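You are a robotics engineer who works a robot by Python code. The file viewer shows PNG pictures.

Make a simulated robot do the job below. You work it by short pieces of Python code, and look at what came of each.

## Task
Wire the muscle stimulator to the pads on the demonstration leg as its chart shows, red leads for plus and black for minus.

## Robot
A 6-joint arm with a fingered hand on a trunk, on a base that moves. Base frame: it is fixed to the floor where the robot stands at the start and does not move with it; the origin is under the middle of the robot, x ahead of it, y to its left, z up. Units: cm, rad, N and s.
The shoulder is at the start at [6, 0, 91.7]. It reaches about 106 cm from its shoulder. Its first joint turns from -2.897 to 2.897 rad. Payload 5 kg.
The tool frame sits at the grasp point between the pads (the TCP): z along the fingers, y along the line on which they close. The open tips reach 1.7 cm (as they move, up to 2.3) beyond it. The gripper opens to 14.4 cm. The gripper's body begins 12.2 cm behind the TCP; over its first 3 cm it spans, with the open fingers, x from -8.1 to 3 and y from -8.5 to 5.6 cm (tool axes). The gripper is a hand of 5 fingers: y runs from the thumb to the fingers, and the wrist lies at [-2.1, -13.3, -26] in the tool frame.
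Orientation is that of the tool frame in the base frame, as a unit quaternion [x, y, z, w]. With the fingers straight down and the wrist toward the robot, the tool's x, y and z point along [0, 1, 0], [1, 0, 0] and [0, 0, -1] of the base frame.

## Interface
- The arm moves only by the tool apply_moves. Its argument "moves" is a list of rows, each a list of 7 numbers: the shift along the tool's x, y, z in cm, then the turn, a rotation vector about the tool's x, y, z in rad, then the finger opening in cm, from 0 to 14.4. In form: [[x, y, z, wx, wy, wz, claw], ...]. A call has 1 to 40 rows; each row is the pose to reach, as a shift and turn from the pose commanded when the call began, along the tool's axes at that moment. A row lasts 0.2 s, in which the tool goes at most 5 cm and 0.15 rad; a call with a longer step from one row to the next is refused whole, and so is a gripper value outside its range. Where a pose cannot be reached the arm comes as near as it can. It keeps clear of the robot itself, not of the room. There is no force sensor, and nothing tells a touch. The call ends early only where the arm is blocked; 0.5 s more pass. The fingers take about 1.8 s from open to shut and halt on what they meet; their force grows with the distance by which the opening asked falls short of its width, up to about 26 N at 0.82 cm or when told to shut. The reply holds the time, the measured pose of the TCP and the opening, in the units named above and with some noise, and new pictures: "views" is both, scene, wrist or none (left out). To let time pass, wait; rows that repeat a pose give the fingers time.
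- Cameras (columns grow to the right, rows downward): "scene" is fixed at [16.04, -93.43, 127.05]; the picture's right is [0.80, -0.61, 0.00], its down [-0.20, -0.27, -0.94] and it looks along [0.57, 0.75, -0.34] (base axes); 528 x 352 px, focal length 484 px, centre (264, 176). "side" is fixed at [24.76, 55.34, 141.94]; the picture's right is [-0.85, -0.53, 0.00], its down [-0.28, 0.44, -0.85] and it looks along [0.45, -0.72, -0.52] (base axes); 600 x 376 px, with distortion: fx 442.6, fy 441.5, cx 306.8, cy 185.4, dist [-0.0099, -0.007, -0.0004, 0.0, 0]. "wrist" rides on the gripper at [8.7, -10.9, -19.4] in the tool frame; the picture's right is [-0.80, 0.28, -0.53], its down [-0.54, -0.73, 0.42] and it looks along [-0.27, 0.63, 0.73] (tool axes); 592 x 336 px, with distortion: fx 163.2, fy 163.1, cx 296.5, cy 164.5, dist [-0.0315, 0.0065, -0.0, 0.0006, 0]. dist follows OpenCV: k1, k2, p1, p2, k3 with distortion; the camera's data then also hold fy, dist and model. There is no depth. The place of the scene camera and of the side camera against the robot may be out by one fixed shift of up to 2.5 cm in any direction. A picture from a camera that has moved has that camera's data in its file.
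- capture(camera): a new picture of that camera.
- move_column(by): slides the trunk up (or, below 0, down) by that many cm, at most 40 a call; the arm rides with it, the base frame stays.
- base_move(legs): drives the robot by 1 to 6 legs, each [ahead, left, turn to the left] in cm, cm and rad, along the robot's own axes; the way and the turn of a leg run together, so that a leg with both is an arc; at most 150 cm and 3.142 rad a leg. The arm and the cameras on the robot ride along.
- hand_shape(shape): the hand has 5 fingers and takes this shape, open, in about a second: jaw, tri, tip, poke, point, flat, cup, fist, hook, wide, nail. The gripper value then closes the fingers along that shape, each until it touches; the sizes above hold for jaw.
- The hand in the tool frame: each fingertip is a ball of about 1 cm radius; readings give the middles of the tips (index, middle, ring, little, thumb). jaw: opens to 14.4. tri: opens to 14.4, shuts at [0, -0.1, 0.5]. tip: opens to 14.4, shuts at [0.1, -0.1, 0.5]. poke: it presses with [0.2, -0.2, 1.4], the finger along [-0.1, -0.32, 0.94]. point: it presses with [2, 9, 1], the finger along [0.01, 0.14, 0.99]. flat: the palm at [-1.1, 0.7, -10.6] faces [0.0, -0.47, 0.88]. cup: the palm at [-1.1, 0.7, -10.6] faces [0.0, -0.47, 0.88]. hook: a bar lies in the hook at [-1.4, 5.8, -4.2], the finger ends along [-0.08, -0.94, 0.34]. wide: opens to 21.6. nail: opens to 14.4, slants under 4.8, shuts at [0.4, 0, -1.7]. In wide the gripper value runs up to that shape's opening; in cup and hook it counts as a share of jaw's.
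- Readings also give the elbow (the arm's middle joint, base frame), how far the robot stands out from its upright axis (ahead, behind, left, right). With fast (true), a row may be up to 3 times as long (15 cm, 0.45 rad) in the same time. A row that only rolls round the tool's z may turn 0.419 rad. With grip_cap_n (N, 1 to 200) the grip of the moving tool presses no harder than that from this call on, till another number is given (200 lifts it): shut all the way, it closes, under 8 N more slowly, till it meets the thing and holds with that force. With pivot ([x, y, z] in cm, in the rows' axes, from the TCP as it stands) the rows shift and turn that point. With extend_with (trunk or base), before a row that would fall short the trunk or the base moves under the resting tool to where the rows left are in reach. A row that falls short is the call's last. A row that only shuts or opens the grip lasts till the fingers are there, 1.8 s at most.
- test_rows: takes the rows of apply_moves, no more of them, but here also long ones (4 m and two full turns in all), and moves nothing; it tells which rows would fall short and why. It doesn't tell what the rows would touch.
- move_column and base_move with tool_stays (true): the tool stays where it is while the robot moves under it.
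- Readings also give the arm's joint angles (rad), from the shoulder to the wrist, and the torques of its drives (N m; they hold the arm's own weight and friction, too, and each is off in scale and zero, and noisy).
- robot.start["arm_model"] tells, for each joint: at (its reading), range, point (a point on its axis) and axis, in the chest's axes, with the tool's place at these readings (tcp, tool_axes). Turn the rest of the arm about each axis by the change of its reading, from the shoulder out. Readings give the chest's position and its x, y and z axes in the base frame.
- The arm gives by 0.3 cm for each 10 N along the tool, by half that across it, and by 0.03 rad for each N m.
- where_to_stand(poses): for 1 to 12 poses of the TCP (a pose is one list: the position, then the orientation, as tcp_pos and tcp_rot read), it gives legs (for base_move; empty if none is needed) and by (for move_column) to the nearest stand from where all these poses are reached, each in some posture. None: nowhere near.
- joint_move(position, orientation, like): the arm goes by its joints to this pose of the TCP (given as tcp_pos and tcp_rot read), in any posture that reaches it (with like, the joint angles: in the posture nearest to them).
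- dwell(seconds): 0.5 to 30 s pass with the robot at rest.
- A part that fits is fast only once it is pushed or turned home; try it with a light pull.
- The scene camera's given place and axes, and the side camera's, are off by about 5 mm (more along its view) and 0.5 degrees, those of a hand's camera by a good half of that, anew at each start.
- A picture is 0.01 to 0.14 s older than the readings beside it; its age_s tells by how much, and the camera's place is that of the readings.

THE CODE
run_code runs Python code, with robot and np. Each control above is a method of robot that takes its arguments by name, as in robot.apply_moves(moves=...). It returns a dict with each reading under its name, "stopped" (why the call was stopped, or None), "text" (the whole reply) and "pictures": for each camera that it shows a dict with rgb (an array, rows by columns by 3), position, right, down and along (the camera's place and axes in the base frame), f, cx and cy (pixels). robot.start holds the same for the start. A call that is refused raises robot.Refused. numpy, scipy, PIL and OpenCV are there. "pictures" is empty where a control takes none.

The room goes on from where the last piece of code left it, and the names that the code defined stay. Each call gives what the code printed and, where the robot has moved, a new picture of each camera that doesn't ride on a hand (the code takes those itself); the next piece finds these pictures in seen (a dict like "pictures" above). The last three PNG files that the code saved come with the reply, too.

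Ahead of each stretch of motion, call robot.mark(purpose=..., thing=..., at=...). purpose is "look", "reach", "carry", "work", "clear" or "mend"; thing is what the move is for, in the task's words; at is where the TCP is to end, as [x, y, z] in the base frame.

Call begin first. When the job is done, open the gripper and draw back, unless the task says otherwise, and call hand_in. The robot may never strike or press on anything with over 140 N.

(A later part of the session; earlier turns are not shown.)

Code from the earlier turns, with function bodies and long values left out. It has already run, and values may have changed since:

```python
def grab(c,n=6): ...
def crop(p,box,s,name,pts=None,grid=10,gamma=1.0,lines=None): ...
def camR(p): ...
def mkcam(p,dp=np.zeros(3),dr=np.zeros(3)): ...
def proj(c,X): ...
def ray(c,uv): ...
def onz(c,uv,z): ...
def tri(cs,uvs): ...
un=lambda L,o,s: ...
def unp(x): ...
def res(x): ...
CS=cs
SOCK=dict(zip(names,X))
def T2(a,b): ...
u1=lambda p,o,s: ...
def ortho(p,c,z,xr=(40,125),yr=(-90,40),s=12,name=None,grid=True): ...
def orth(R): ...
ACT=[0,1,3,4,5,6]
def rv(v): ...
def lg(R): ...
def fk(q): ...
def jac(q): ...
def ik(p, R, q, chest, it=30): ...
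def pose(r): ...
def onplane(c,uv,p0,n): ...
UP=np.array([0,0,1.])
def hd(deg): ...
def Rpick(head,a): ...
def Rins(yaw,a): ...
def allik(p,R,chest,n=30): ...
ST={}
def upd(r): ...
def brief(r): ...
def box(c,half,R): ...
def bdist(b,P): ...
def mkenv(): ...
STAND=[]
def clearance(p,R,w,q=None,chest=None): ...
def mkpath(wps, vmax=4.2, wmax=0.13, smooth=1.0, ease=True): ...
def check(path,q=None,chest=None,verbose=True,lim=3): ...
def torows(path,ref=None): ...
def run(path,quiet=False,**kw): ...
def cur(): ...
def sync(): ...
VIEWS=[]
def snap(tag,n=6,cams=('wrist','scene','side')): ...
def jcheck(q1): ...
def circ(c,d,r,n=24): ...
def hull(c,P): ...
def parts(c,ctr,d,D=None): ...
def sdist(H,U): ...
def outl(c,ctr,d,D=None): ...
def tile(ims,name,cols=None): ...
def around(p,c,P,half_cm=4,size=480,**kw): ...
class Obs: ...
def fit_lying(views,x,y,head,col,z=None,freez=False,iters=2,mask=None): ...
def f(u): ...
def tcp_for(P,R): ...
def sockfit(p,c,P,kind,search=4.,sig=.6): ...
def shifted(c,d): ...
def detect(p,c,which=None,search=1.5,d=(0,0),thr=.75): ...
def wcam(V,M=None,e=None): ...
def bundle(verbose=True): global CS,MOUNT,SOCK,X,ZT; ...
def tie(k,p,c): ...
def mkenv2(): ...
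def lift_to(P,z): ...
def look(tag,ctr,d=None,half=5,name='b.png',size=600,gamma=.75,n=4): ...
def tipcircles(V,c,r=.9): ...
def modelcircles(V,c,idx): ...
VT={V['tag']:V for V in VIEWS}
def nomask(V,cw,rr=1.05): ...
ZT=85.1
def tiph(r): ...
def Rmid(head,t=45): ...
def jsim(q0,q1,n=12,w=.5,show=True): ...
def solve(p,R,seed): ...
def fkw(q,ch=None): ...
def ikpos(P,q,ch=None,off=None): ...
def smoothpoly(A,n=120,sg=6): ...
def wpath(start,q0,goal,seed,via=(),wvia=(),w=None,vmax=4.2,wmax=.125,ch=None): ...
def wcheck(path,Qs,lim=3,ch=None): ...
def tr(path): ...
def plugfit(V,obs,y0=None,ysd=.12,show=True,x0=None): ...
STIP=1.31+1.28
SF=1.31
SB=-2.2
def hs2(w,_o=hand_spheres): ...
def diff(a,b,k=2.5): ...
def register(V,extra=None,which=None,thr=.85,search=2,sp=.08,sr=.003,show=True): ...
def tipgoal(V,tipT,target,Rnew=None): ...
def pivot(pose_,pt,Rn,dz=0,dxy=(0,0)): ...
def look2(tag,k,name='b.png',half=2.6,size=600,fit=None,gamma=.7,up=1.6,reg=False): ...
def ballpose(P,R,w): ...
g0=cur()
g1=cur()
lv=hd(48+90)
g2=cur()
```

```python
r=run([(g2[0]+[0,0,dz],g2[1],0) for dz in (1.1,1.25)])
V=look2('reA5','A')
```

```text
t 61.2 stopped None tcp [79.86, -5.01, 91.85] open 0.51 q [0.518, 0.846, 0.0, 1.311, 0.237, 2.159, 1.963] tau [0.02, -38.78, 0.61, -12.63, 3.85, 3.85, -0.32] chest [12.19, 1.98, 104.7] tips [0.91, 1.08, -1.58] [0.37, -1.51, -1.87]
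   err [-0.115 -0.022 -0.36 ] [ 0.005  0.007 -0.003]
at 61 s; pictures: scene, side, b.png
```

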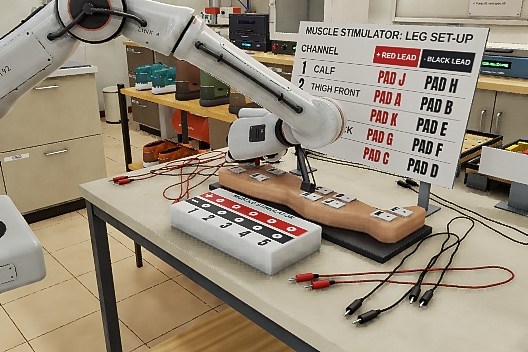

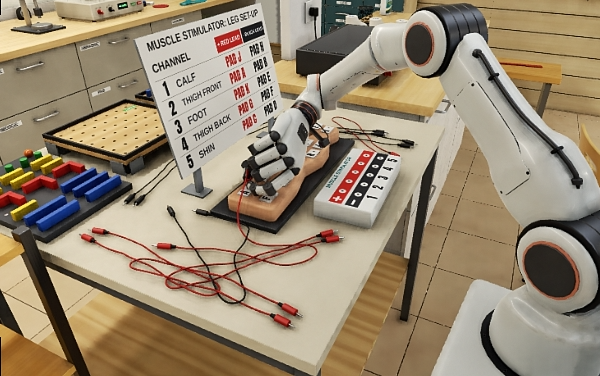

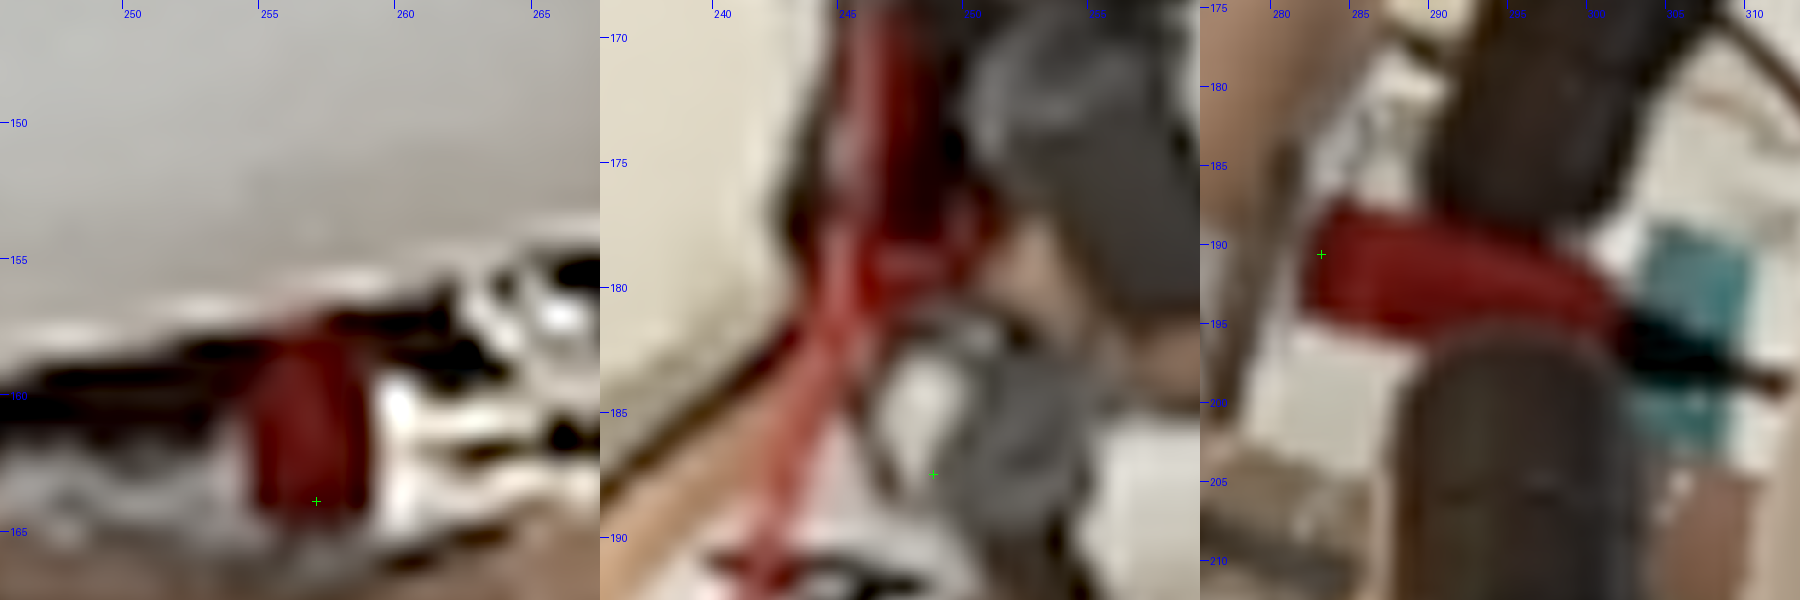

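```python
STAND.append('A'); ENV=mkenv2(); print(ZT)
V=VIEWS[-1]
ortho(V['side'],CS['side'],ZT+.4,xr=(48,112),yr=(-16,26),s=20,name='a.png')
crop(V['side'],(130,160,350,325),7.5,'b.png')
```

```text
84.90892189074721
at 61 s; pictures: a.png, b.png
```

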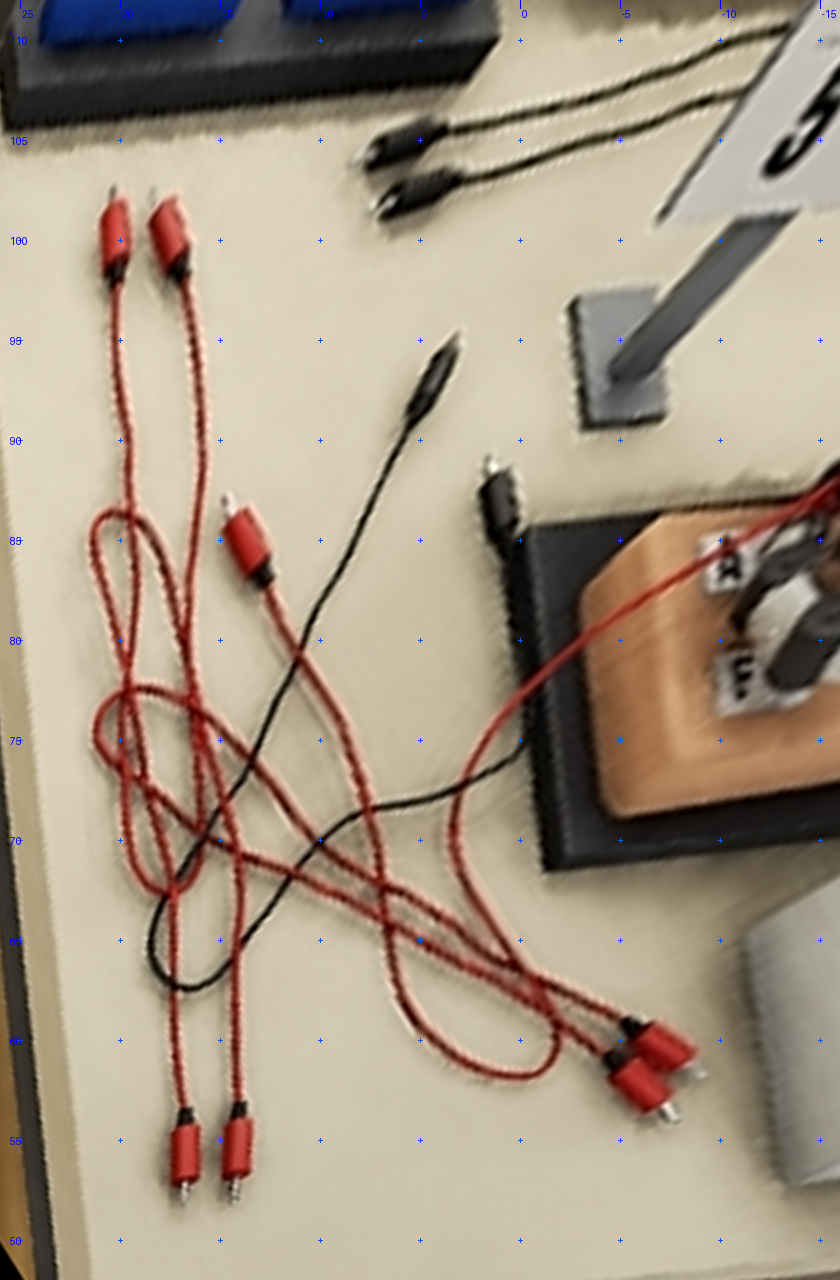

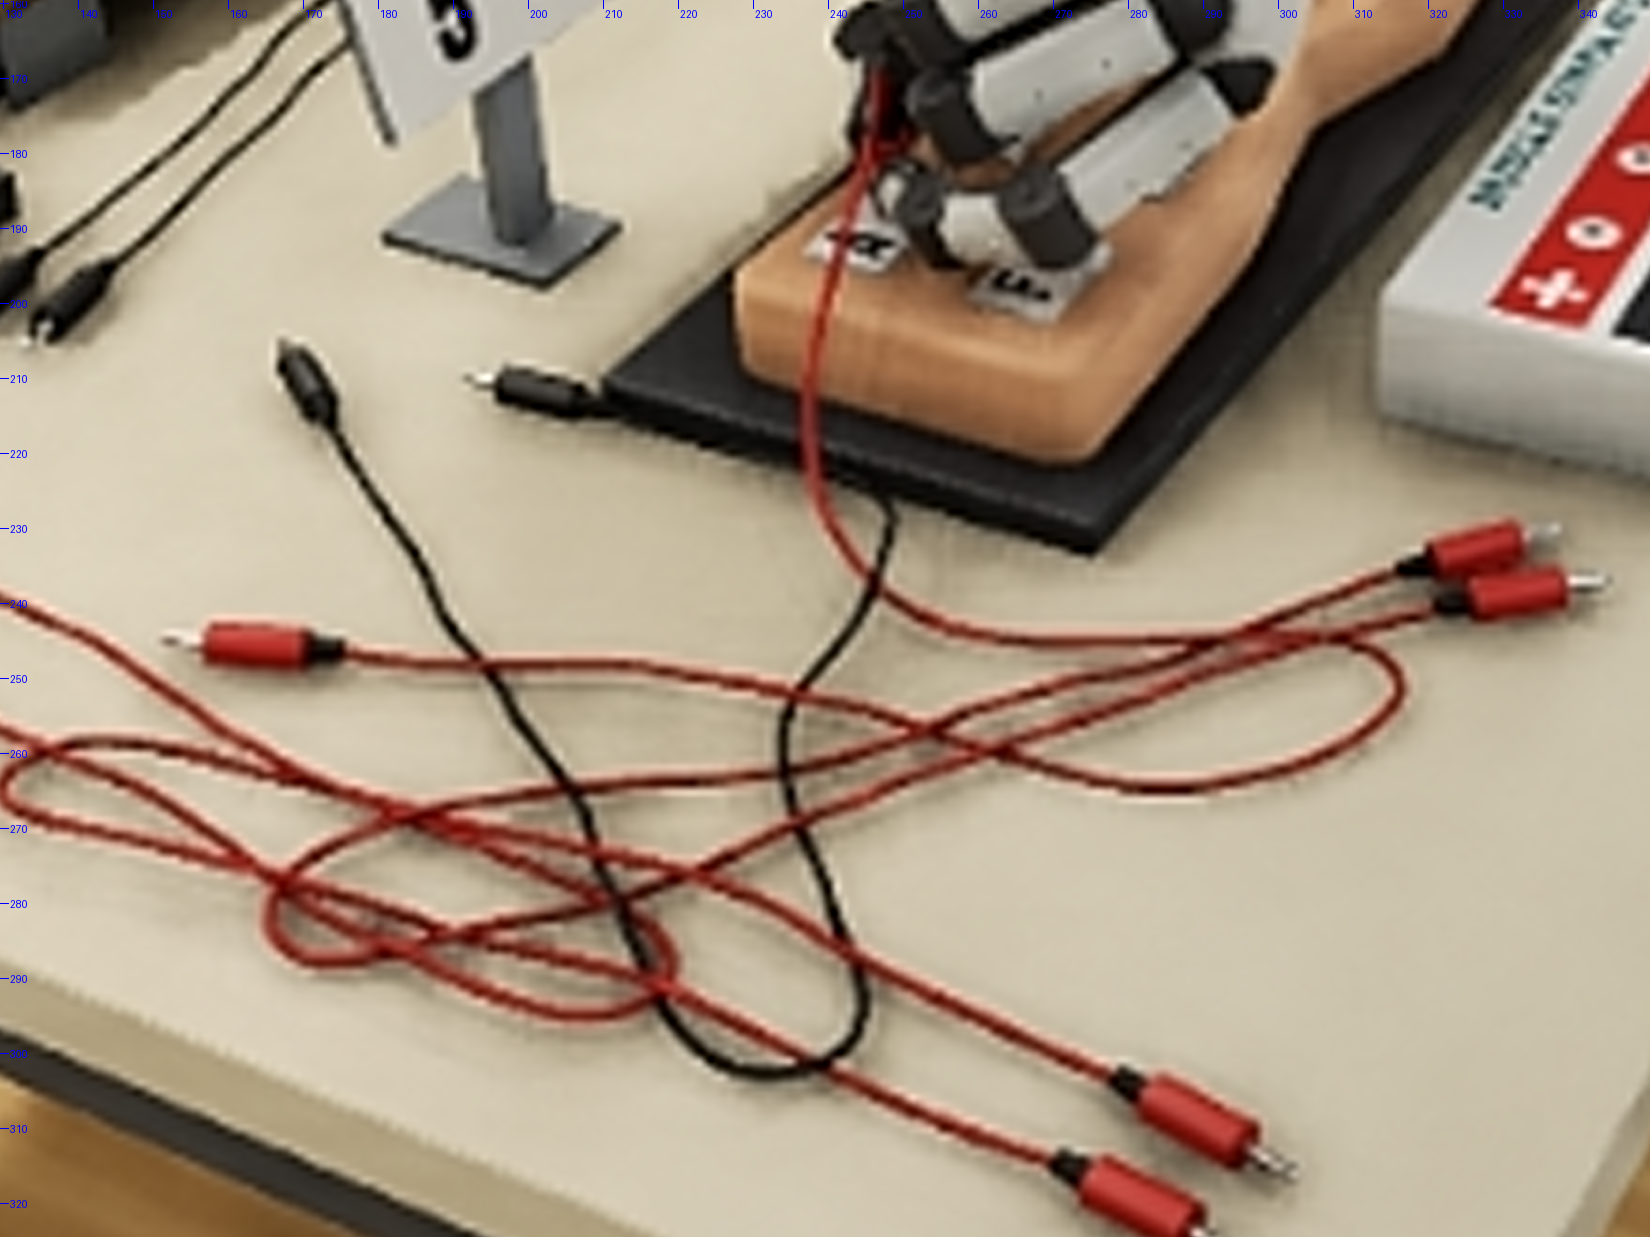

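```python
V=VIEWS[-1]
cK,hK,e=fit_lying([(V['side'],CS['side'])],92.8,4.4,-25,'k',iters=3); print(cK,hK,e)
print(fit_lying([(VT['pre1']['wrist'],wcam(VT['pre1']))],92.8,4.4,-25,'k',iters=3))
Vn=[v for v in VIEWS if v['tag']=='nail0'][0]; print(fit_lying([(Vn['wrist'],wcam(Vn))],92.8,4.4,-25,'k',iters=3))
PC=np.array([.38,-.06,-1.68])
A_=34
def pickpose(ctr,head,dz,w,a=None,back=.55,left=0,roll=0,pc=None):
    R=rv(hd(head)*np.radians(roll))@Rpick(head,A_ if a is None else a); P=lift_to(np.array(ctr)-back*hd(head)+left*hd(head+90),ZT+1.4+dz)
    return (P-R@(PC if pc is None else pc),R,w)
def release(pose_,yaw,w=2.3):
    p,R,_=pose_; h_=hd(yaw)
    return [(p,R,w),(p,R,w),(p-.7*h_+[0,0,.3],R,w),(p-2*h_+[0,0,1.3],R,w)]
neutral=(g2[0]+[0,0,.9],g2[1],0)
rel=release(neutral,48)
goal=pickpose(cK,hK,2.6,2.3)
path,Qs=wpath(rel[-1],ST['q'],goal,[-.3,1,0,1.1,-1.4,1.5,2.5],via=[(.2,[76,-9,101]),(.45,[79,-3,107]),(.72,[87,6,102]),(.9,[91,5.3,93])],wvia=[(.12,.02),(.85,.97)])
wcheck(path,Qs,4); full=rel+path; tr(full)
```

```text
[92.528  4.654 85.509] -27.499724045600168 0.16377634557443127
(array([92.464,  4.707, 85.509]), np.float64(-25.510491721958527), np.float64(0.1534977301155534))
(array([92.403,  4.688, 85.509]), np.float64(-26.47702903776394), np.float64(0.15464825876884047))
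rows 22 margin [2.31 1.11 1.04 1.51 0.67 0.64] q6 [2.19 1.66] qend [-0.32  0.95  0.    1.08 -1.35  1.66  2.36]
  near: {'table': (2.74, 0, 21), 'plate': (2.93, 19, 21), 'leg': (3.65, 19, 20), 'chart': (1.56, 1, 20), 'plugA': (2.0, 0, 0)}
every row is in reach
at 61 s; pictures: scene, side
```

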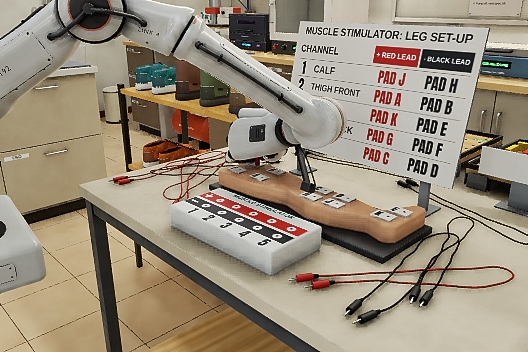

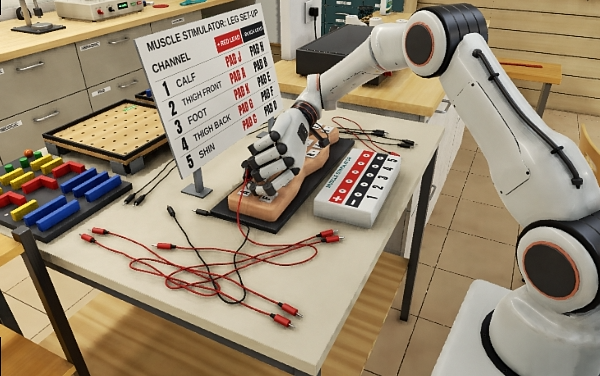

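```python
print('chart TL',T2(u1((900,64),(0,0),3),u1((412,113),(0,0),3))[0],'TR',T2(u1((1466,84),(0,0),3),u1((782,10),(0,0),3))[0],'BL',T2(u1((846,426),(0,0),3),np.array([182.5,178.8]))[0],'BR',T2(u1((1360,568),(0,0),3),u1((850,330),(0,0),3))[0])
b=ENV['chart']; print([ (b[0]+b[2]@(b[1]*s_)).round(1) for s_ in ([-1,1,1],[-1,-1,1],[-1,1,-1],[-1,-1,-1])])
cK=np.array([92.45,4.68,85.5]); hK=-26.5
goal=pickpose(cK,hK,2.0,2.3)
path,Qs=wpath(rel[-1],ST['q'],goal,[-.3,1,0,1.1,-1.4,1.5,2.5],via=[(.2,[76,-9,101]),(.45,[78,-3,107]),(.72,[85,7,101]),(.9,[89.5,7,92])],wvia=[(.12,.02),(.85,.97)])
wcheck(path,Qs,4); full=rel+path
if tr(full):
    robot.mark(purpose='clear',thing='red plug in pad A',at=rel[-1][0].tolist())
    run([neutral]+rel,quiet=True)
    robot.mark(purpose='reach',thing='plug of a black lead',at=pickpose(cK,hK,0,2.3)[0].tolist())
    r=run(path); print(tiph(r))
    V=look('preK',cK,hd(hK))
```

```text
chart TL [ 97.297   0.979 121.451] TR [102.461 -44.184 121.228] BL [91.681  0.604 92.008] BR [ 96.706 -45.031  91.809]
[array([ 97.3,   1.5, 121.7]), array([102.4, -44.6, 121.7]), array([91.6,  0.9, 91.6]), array([ 96.8, -45.2,  91.6])]
rows 23 margin [2.31 1.12 1.07 1.52 0.67 0.62] q6 [2.19 1.63] qend [-0.32  0.94  0.    1.1  -1.35  1.63  2.38]
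  near: {'table': (2.14, 0, 22), 'plate': (2.33, 19, 22), 'leg': (3.57, 19, 21), 'chart': (1.98, 1, 22), 'plugA': (1.97, 0, 0)}
every row is in reach
t 68.5 stopped None tcp [92.42, 4.7, 86.58] open 2.34 q [-0.321, 0.941, 0.0, 1.101, -1.347, 1.632, 2.374] tau [-0.72, -38.89, 0.98, -12.07, -2.31, -0.07, -0.2] chest [12.25, 2.04, 104.62] tips [0.35, 2.23, -1.58] [0.26, -2.39, -1.81]
   err [-0.07   0.107 -0.124] [0.    0.001 0.   ]
[88.087 88.226]
at 68 s; pictures: scene, side, b.png
```

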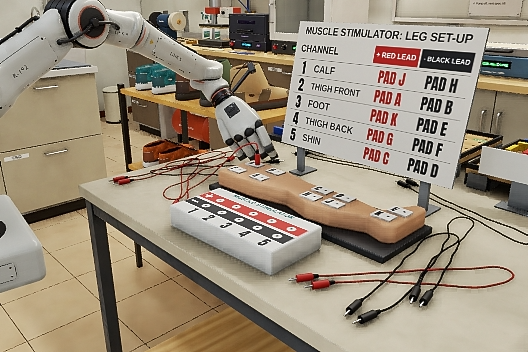

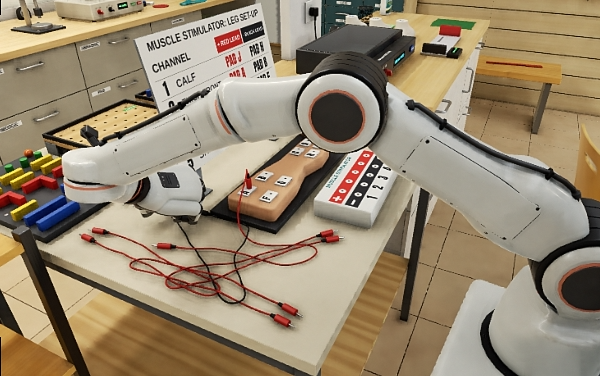

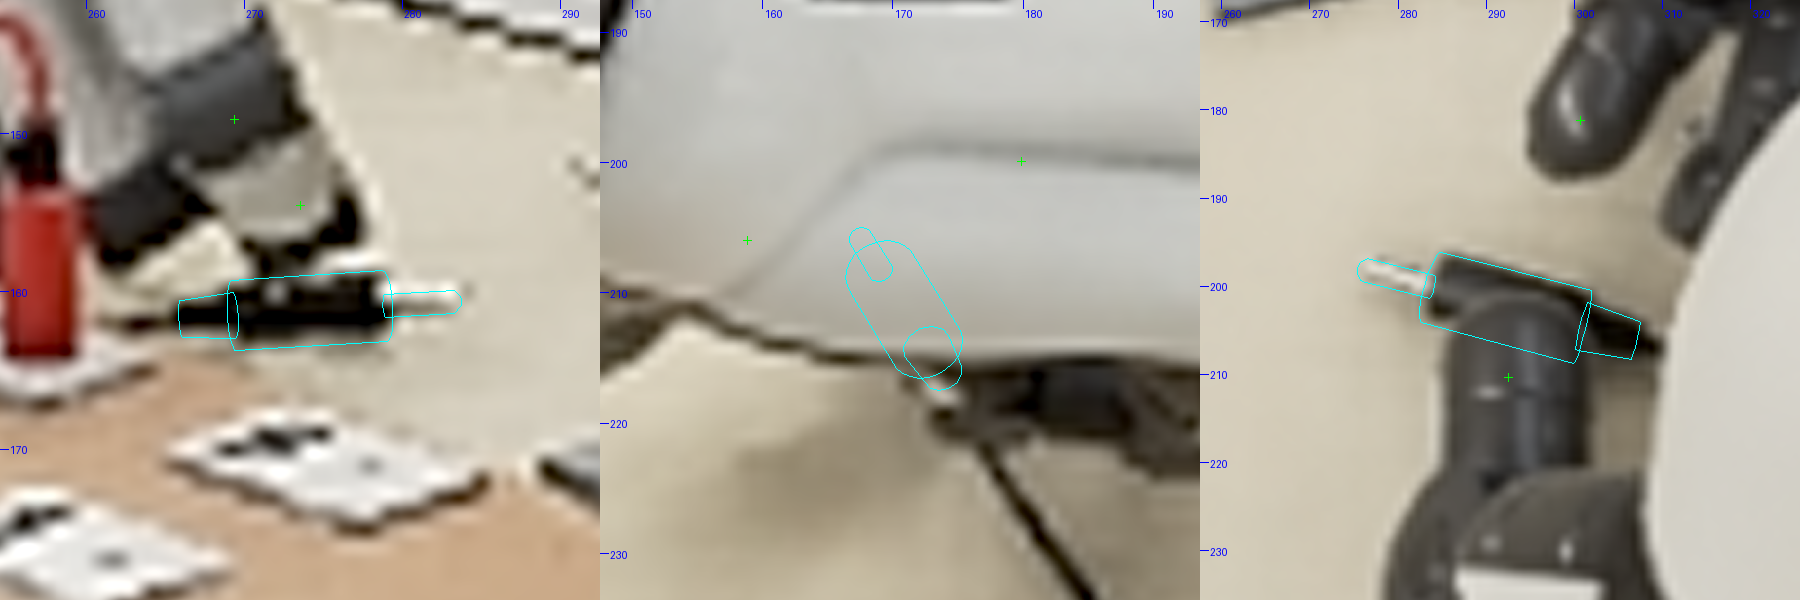

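```python
gp=pickpose(cK,hK,-.15,2.3)
path=[(gp[0]+[0,0,z],gp[1],2.3) for z in (1.4,.7,.25,0)]
r=run(path); print(tiph(r))
r=run([(gp[0],gp[1],0)],grip_cap_n=5); print(tiph(r))
V=look('grK',cK,hd(hK),half=4)
```

```text
t 70.4 stopped None tcp [92.56, 4.62, 84.61] open 2.37 q [-0.319, 0.969, 0.0, 1.105, -1.34, 1.604, 2.409] tau [-0.02, -38.62, 0.77, -11.4, -2.22, 0.05, -0.19] chest [12.25, 2.04, 104.62] tips [0.35, 2.23, -1.58] [0.26, -2.39, -1.81]
   err [0.07  0.027 0.056] [0.    0.001 0.   ]
[86.117 86.256]
t 71.8 stopped None tcp [92.56, 4.6, 84.59] open 0.62 q [-0.319, 0.969, 0.0, 1.105, -1.34, 1.602, 2.409] tau [-0.75, -38.19, 0.53, -12.04, -2.26, 0.0, -0.14] chest [12.25, 2.04, 104.61] tips [0.55, 1.12, -1.58] [0.3, -1.6, -1.78]
   err [0.07  0.007 0.036] [0.    0.001 0.   ]
[86.208 86.234]
at 72 s; pictures: scene, side, b.png
```

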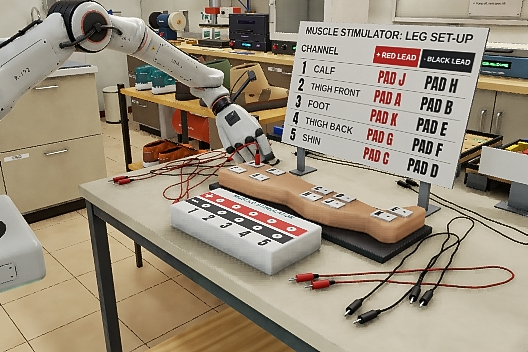

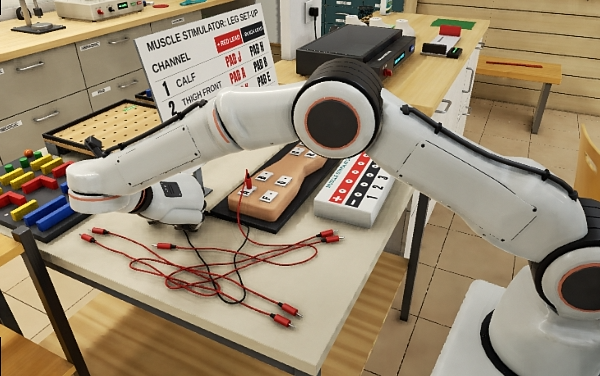

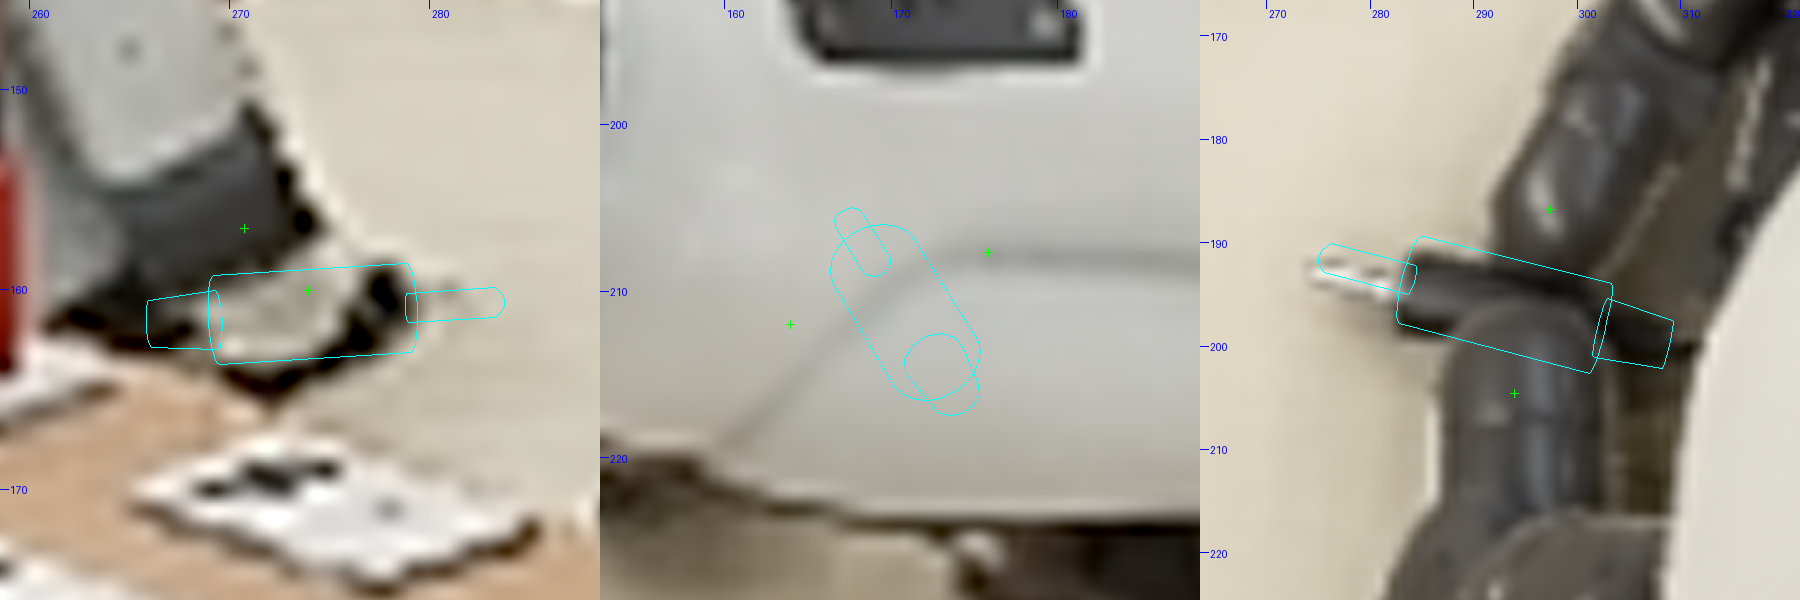

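```python
robot.mark(purpose='carry',thing='black lead, first plug, to pad B',at=(SOCK['B']+[0,0,3]).tolist())
bk=-hd(hK)*.25+hd(90)*.1
r=run([(gp[0]+[0,0,z]+bk*z,gp[1],0) for z in (.6,1.4,2.2,3.0)],grip_cap_n=8); print(tiph(r))
V=look('liftK',cK+[0,0,3]+bk*3,hd(hK),half=4)
```

```text
t 73.1 stopped None tcp [91.8, 5.24, 87.47] open 0.28 q [-0.33, 0.915, 0.0, 1.127, -1.346, 1.639, 2.375] tau [-0.98, -37.74, 0.61, -12.36, -2.46, 0.08, -0.29] chest [12.25, 2.04, 104.61] tips [0.46, 1.11, -1.55] [0.24, -1.56, -1.77]
   err [-0.019  0.012 -0.084] [0.    0.001 0.   ]
[89.013 89.072]
at 73 s; pictures: scene, side, b.png
```

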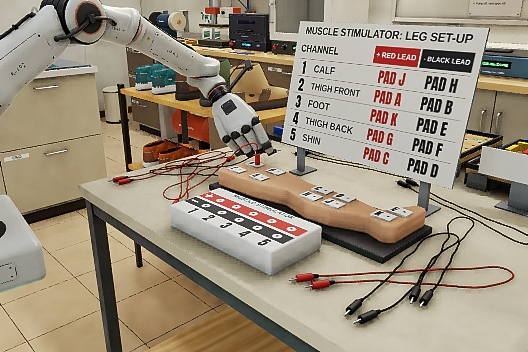

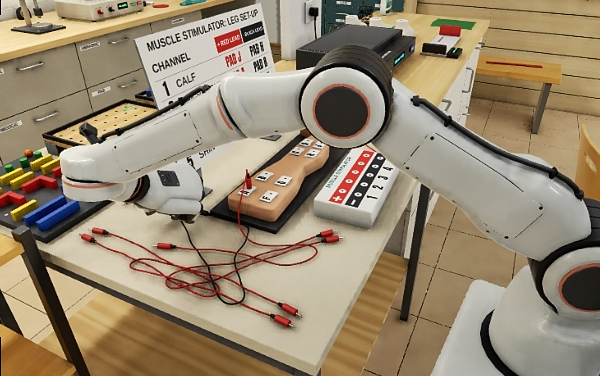

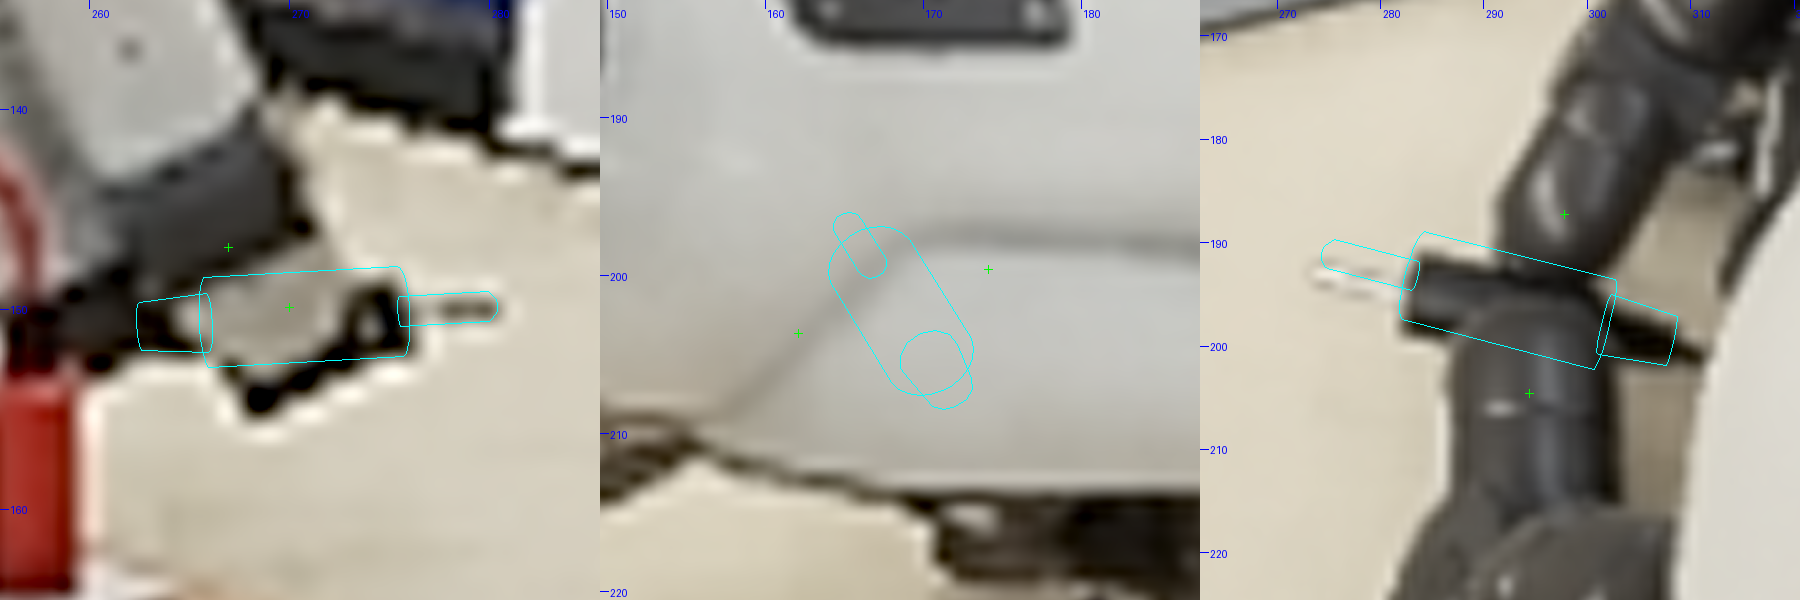

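```python
obs=[('wrist',STIP,(273,192.8),.4),('wrist',SF,(282.8,195),.5),('wrist',SB,(307.5,200.3),1.),('scene',STIP,(280.5,150),.5)]
cT,dT,tipT=plugfit(V,obs)
def carry(k,yaw,a,tipT,via,seed,wvia=((.12,.03),),hover=1.6,go=True,cap=15):
    Ri=Rins(yaw,a); goal=(SOCK[k]+[0,0,hover]-Ri@tipT,Ri,0)
    path,Qs=wpath(cur(),ST['q'],goal,seed,via=via,wvia=wvia); wcheck(path,Qs,4)
    if tr(path) and go: return run(path,grip_cap_n=cap)
robot.mark(purpose='carry',thing='black lead, first plug, to pad F',at=(SOCK['F']+[0,0,3]).tolist())
r=carry('F',46,31,tipT,[(.2,[86,9,97]),(.45,[77,5,103]),(.7,[72,-3,103]),(.88,[72.7,-6.7,98.5])],[.55,.8,0,1.4,.25,2.1,1.9],wvia=[(.12,.03),(.88,.97)])
V=look2('hovF','F',fit=(cT,dT),half=3.2,up=2.4,reg=True)
```

```text
centre [ 0.505 -0.195 -0.662] a 31.8 side -3.1 tip tool [ 2.703 -0.337  0.701] res [ 0.3 -0.4  0.9  0.2 -1.1 -0.2 -0.3  0.1 -0.3 -0.2] 
  world tip [94.307  4.368 88.397] dir [ 0.918 -0.396  0.037]
rows 22 margin [2.29 1.19 1.02 1.53 0.75 0.63] q6 [1.64 2.11] qend [0.58 0.65 0.   1.54 0.19 2.11 1.98]
  near: {'leg': (3.81, 0, 21), 'chart': (3.27, 1, 0)}
every row is in reach
t 78.7 stopped None tcp [73.82, -6.07, 94.68] open 0.28 q [0.572, 0.646, 0.0, 1.541, 0.195, 2.108, 1.988] tau [-0.82, -30.89, 0.75, -10.16, 2.34, 3.09, 0.02] chest [12.16, 2.08, 104.72] tips [0.52, 1.01, -1.63] [0.41, -1.51, -1.8]
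   err [ 0.028 -0.004 -0.032] [-0.003  0.002  0.001]
e [-0.034 -0.012 -0.071  0.001 -0.001 -0.001] {'R1': [-0.0, 0.0], 'F': [-0.0, -0.1], 'B': [-0.0, 0.2], 'G': [0.0, -0.2]}
tip - socket by last fit [-0.009 -0.022  1.499]
at 79 s; pictures: scene, side, b.png
```

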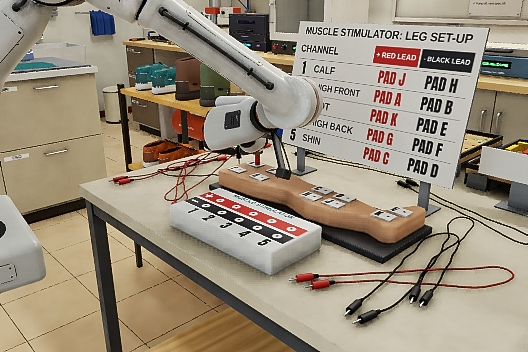

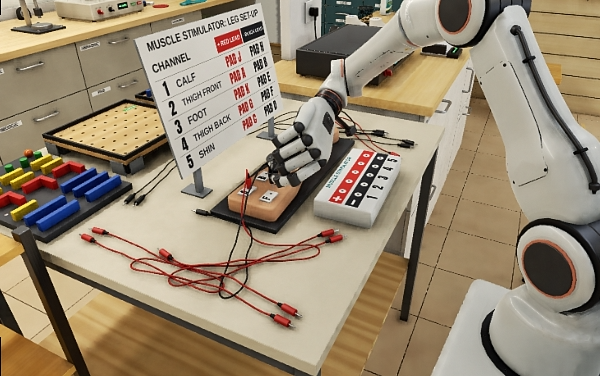

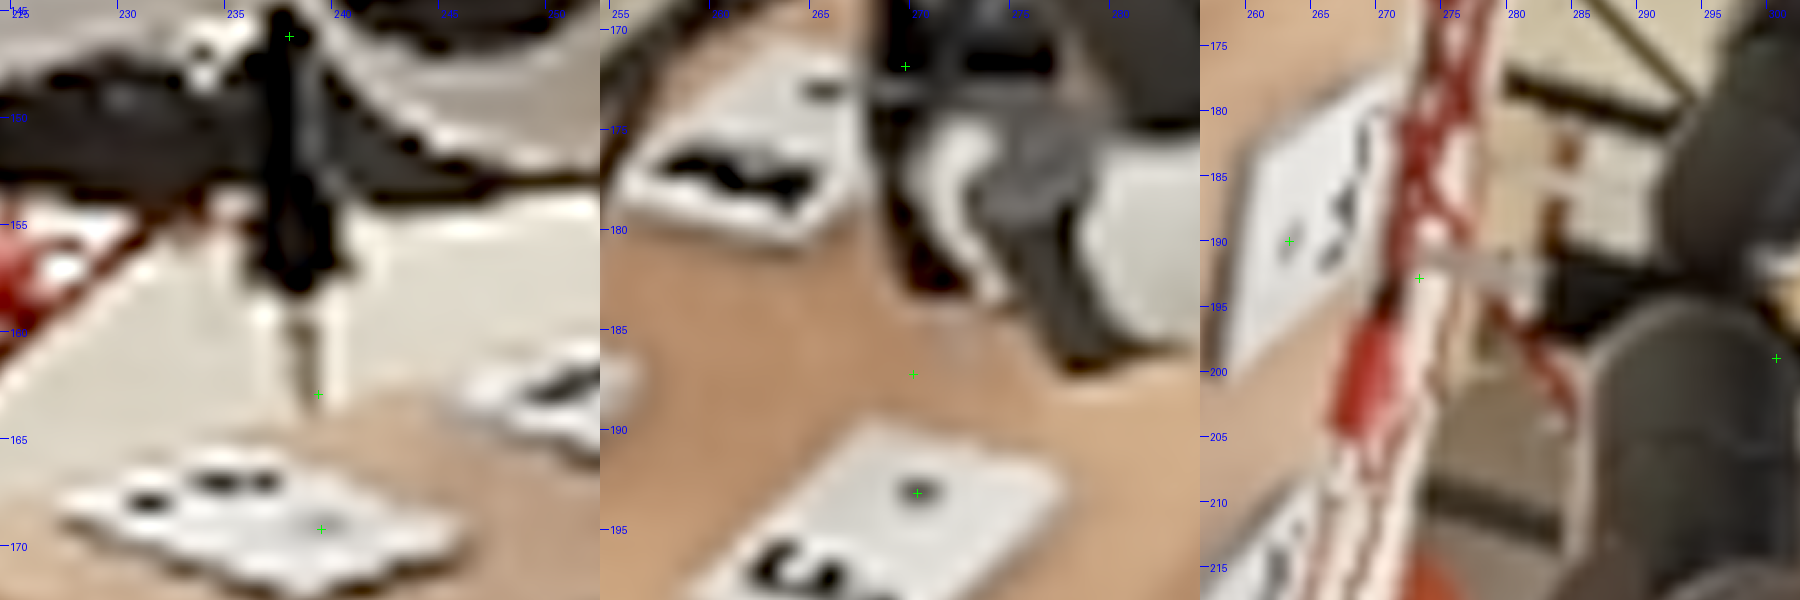

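```python
obs=[('wrist',STIP,(273.4,191.3),.35),('wrist',SF,(282.6,193.8),.5),('scene',STIP,(239.0,163.4),.35),('scene',SF,(238.4,157.4),.35),('side',SF,(271.8,182.2),.4),('side',STIP,(272.5,187.3),.5),('side',-.5,(270.6,174),.5)]
cT,dT,tipT=plugfit(V,obs); print(SOCK['F'])
def upright(V,dT,frac=1.,amin=26):
    """turn the commanded orientation so that the plug stands upright"""
    e=V.get('e',np.zeros(6)); d=rv(e[3:])@V['R']@dT; ax=np.cross(d,-UP); Rn=rv(ax*frac)@V['cmd'][1]
    a=np.degrees(np.arcsin(-Rn[2,2])); 
    if a<amin: Rn=Rn@rv([0,np.radians(amin-a),0])
    print('hand lean %.1f, roll %.1f'%(np.degrees(np.arcsin(-Rn[2,2])),np.degrees(np.arcsin(Rn[2,1])))); return Rn
g=tipgoal(V,tipT,SOCK['F']+[0,0,.35],upright(V,dT,.7))
path=mkpath([cur(),(*g,3)]); _=check(path,lim=2)
r=run(path)
V=look2('hovF2','F',fit=(cT,dT),reg=True)
```

```text
centre [ 0.587 -0.243 -0.889] a 27.5 side -1.2 tip tool [ 2.884 -0.297  0.305] res [ 0.1 -0.1  0.6 -0.4 -0.2 -0.1 -0.3 -0.2  0.9  1.  -0.4 -0.8 -0.5 -0.8  0.3  1.3] 
  world tip [73.147 -7.175 91.983] dir [-0.029 -0.061 -0.998]
[73.484 -6.869 90.435]
hand lean 28.4, roll 0.9
rows 4 ikerr 0.00 limit margin [2.28 1.37 1.02 2.65 0.74 1.02] min|q6| 2.11 maxstep 0.02 qend [0.58 0.69 0.   1.54 0.22 2.12 1.93]
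  near: {}
t 79.7 stopped None tcp [74.08, -5.73, 93.53] open 0.28 q [0.578, 0.686, 0.0, 1.539, 0.216, 2.122, 1.934] tau [-0.44, -31.08, 0.74, -9.97, 2.26, 3.07, 0.02] chest [12.16, 2.08, 104.73] tips [0.52, 1.01, -1.63] [0.41, -1.51, -1.8]
   err [ 0.004  0.144 -0.041] [-0.    -0.001  0.001]
e [-0.046 -0.065 -0.028 -0.     0.     0.   ] {'R1': [0.0, -0.0], 'F': [-0.0, -0.0], 'B': [0.0, -0.0], 'G': [-0.1, 0.1]}
tip - socket by last fit [-0.029  0.098  0.381]
at 80 s; pictures: scene, side, b.png
```

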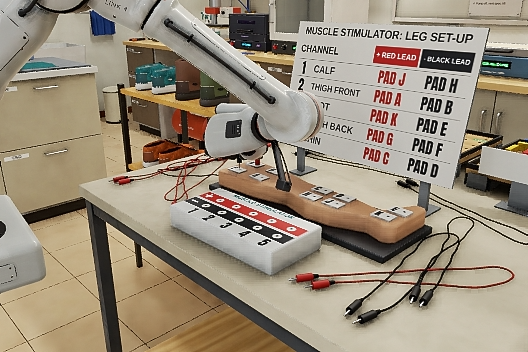

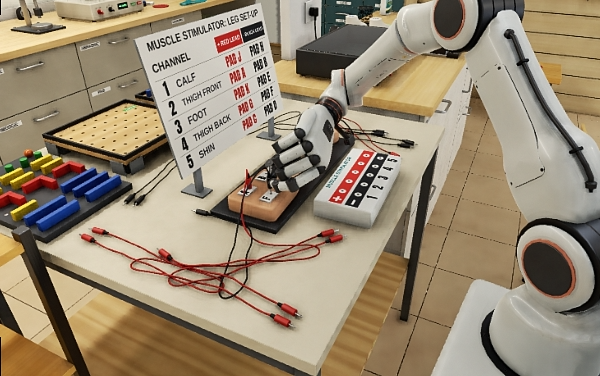

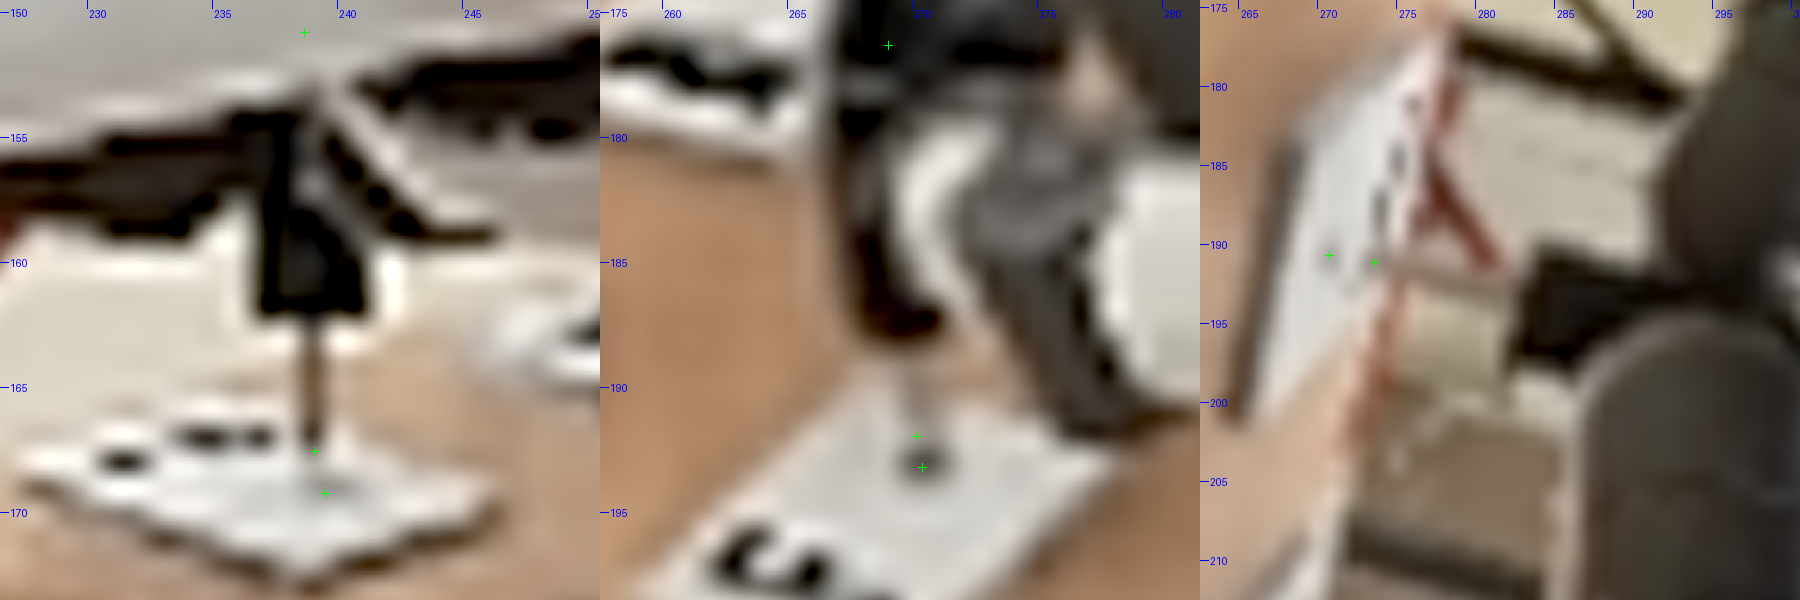

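```python
def force(r,r0):
    """upward force on the fingers from the drive torques, against a free reading r0"""
    q=np.array(r['joint angles']); p,R,pts,axs=fk(q); J=np.cross(axs,p+R@PC-pts)/100
    dt=(np.array(r['joint torques'])-np.array(r0['joint torques']))[ACT]; W=1/np.array([.5,.7,.5,.15,.15,.1])
    A=np.r_[J*W[:,None],np.diag([.3,.3,.02])]; F=-np.linalg.lstsq(A,np.r_[dt*W,0,0,0],rcond=None)[0]; return rv([0,0,ST['chest'][1]])@F
def shift(g,dx=0,dy=0,dz=0,w=None): return (g[0]+np.array([dx,dy,dz]),g[1],g[2] if w is None else w)
rfree=ST['r']
robot.mark(purpose='work',thing='black plug into pad F',at=(ST['cp']-[0,0,1.7]).tolist())
g0=shift(cur(),.04,-.09)
r=run([shift(g0,dz=z) for z in (-.05,-.3,-.6,-.9)],grip_cap_n=25); F=force(r,rfree); print(F)
if F[2]<6:
    r=run([shift(g0,dz=z) for z in (-1.25,-1.6,-1.9,-2.2)]); print(force(r,rfree))
V=look2('insF','F',fit=(cT,dT))
```

```text
t 81.0 stopped None tcp [74.25, -6.06, 92.88] open 0.2 q [0.579, 0.702, 0.0, 1.536, 0.222, 2.11, 1.93] tau [-0.71, -30.3, 0.9, -8.91, 1.68, 2.32, 0.21] chest [12.14, 2.08, 104.73] tips [0.48, 1.03, -1.48] [0.25, -1.5, -1.8]
   err [ 0.134 -0.096  0.209] [ 0.    -0.001 -0.   ]
[-0.001 -0.091  3.46 ]
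t 82.1 stopped None tcp [74.14, -6.04, 91.89] open 0.07 q [0.581, 0.717, 0.0, 1.536, 0.23, 2.098, 1.925] tau [-1.07, -24.99, 0.83, -6.57, 0.18, 0.1, 0.49] chest [12.01, 1.99, 104.72] tips [0.48, 1.03, -1.48] [0.07, -1.39, -1.72]
   err [ 0.024 -0.076  0.519] [ 0.002 -0.002 -0.002]
[-1.881 -0.328 14.651]
tip - socket by last fit [ 0.076 -0.137 -1.234]
at 82 s; pictures: scene, side, b.png
```

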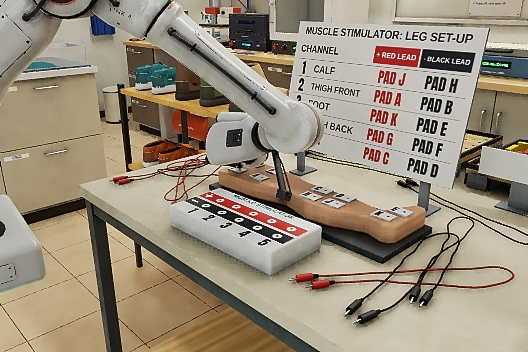

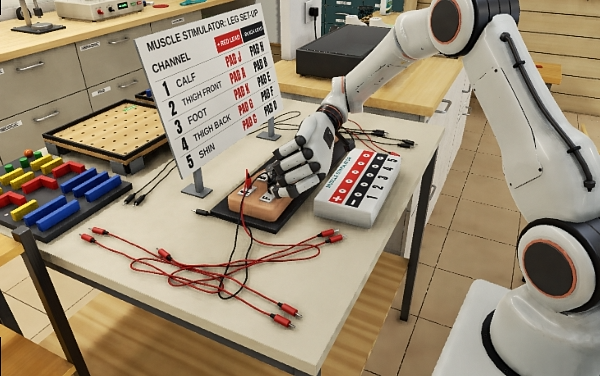

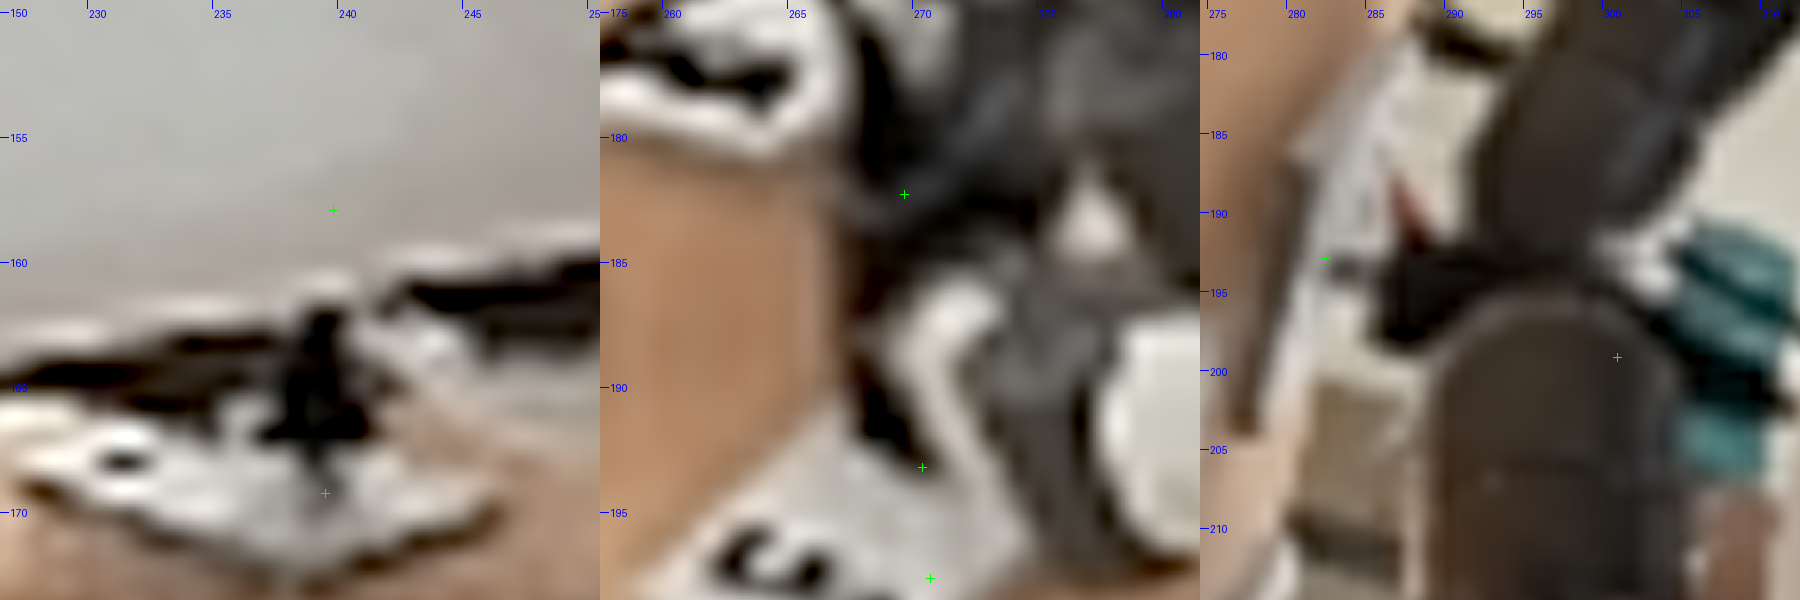

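```python
r=run([shift(g0,dz=z) for z in (-2.45,-2.7,-2.95)]); print(force(r,rfree))
V=look2('insF2','F',fit=(cT,dT))
```

```text
t 83.2 stopped None tcp [74.1, -6.18, 91.42] open 0.08 q [0.581, 0.726, 0.0, 1.538, 0.236, 2.089, 1.923] tau [-1.58, -22.53, 0.77, -4.89, -0.63, -0.65, 0.52] chest [11.99, 1.99, 104.71] tips [0.48, 1.03, -1.48] [0.07, -1.39, -1.72]
   err [-0.016 -0.216  0.799] [ 0.001 -0.002 -0.005]
[-1.426 -1.462 19.224]
tip - socket by last fit [ 0.034 -0.278 -1.703]
at 83 s; pictures: scene, side, b.png
```

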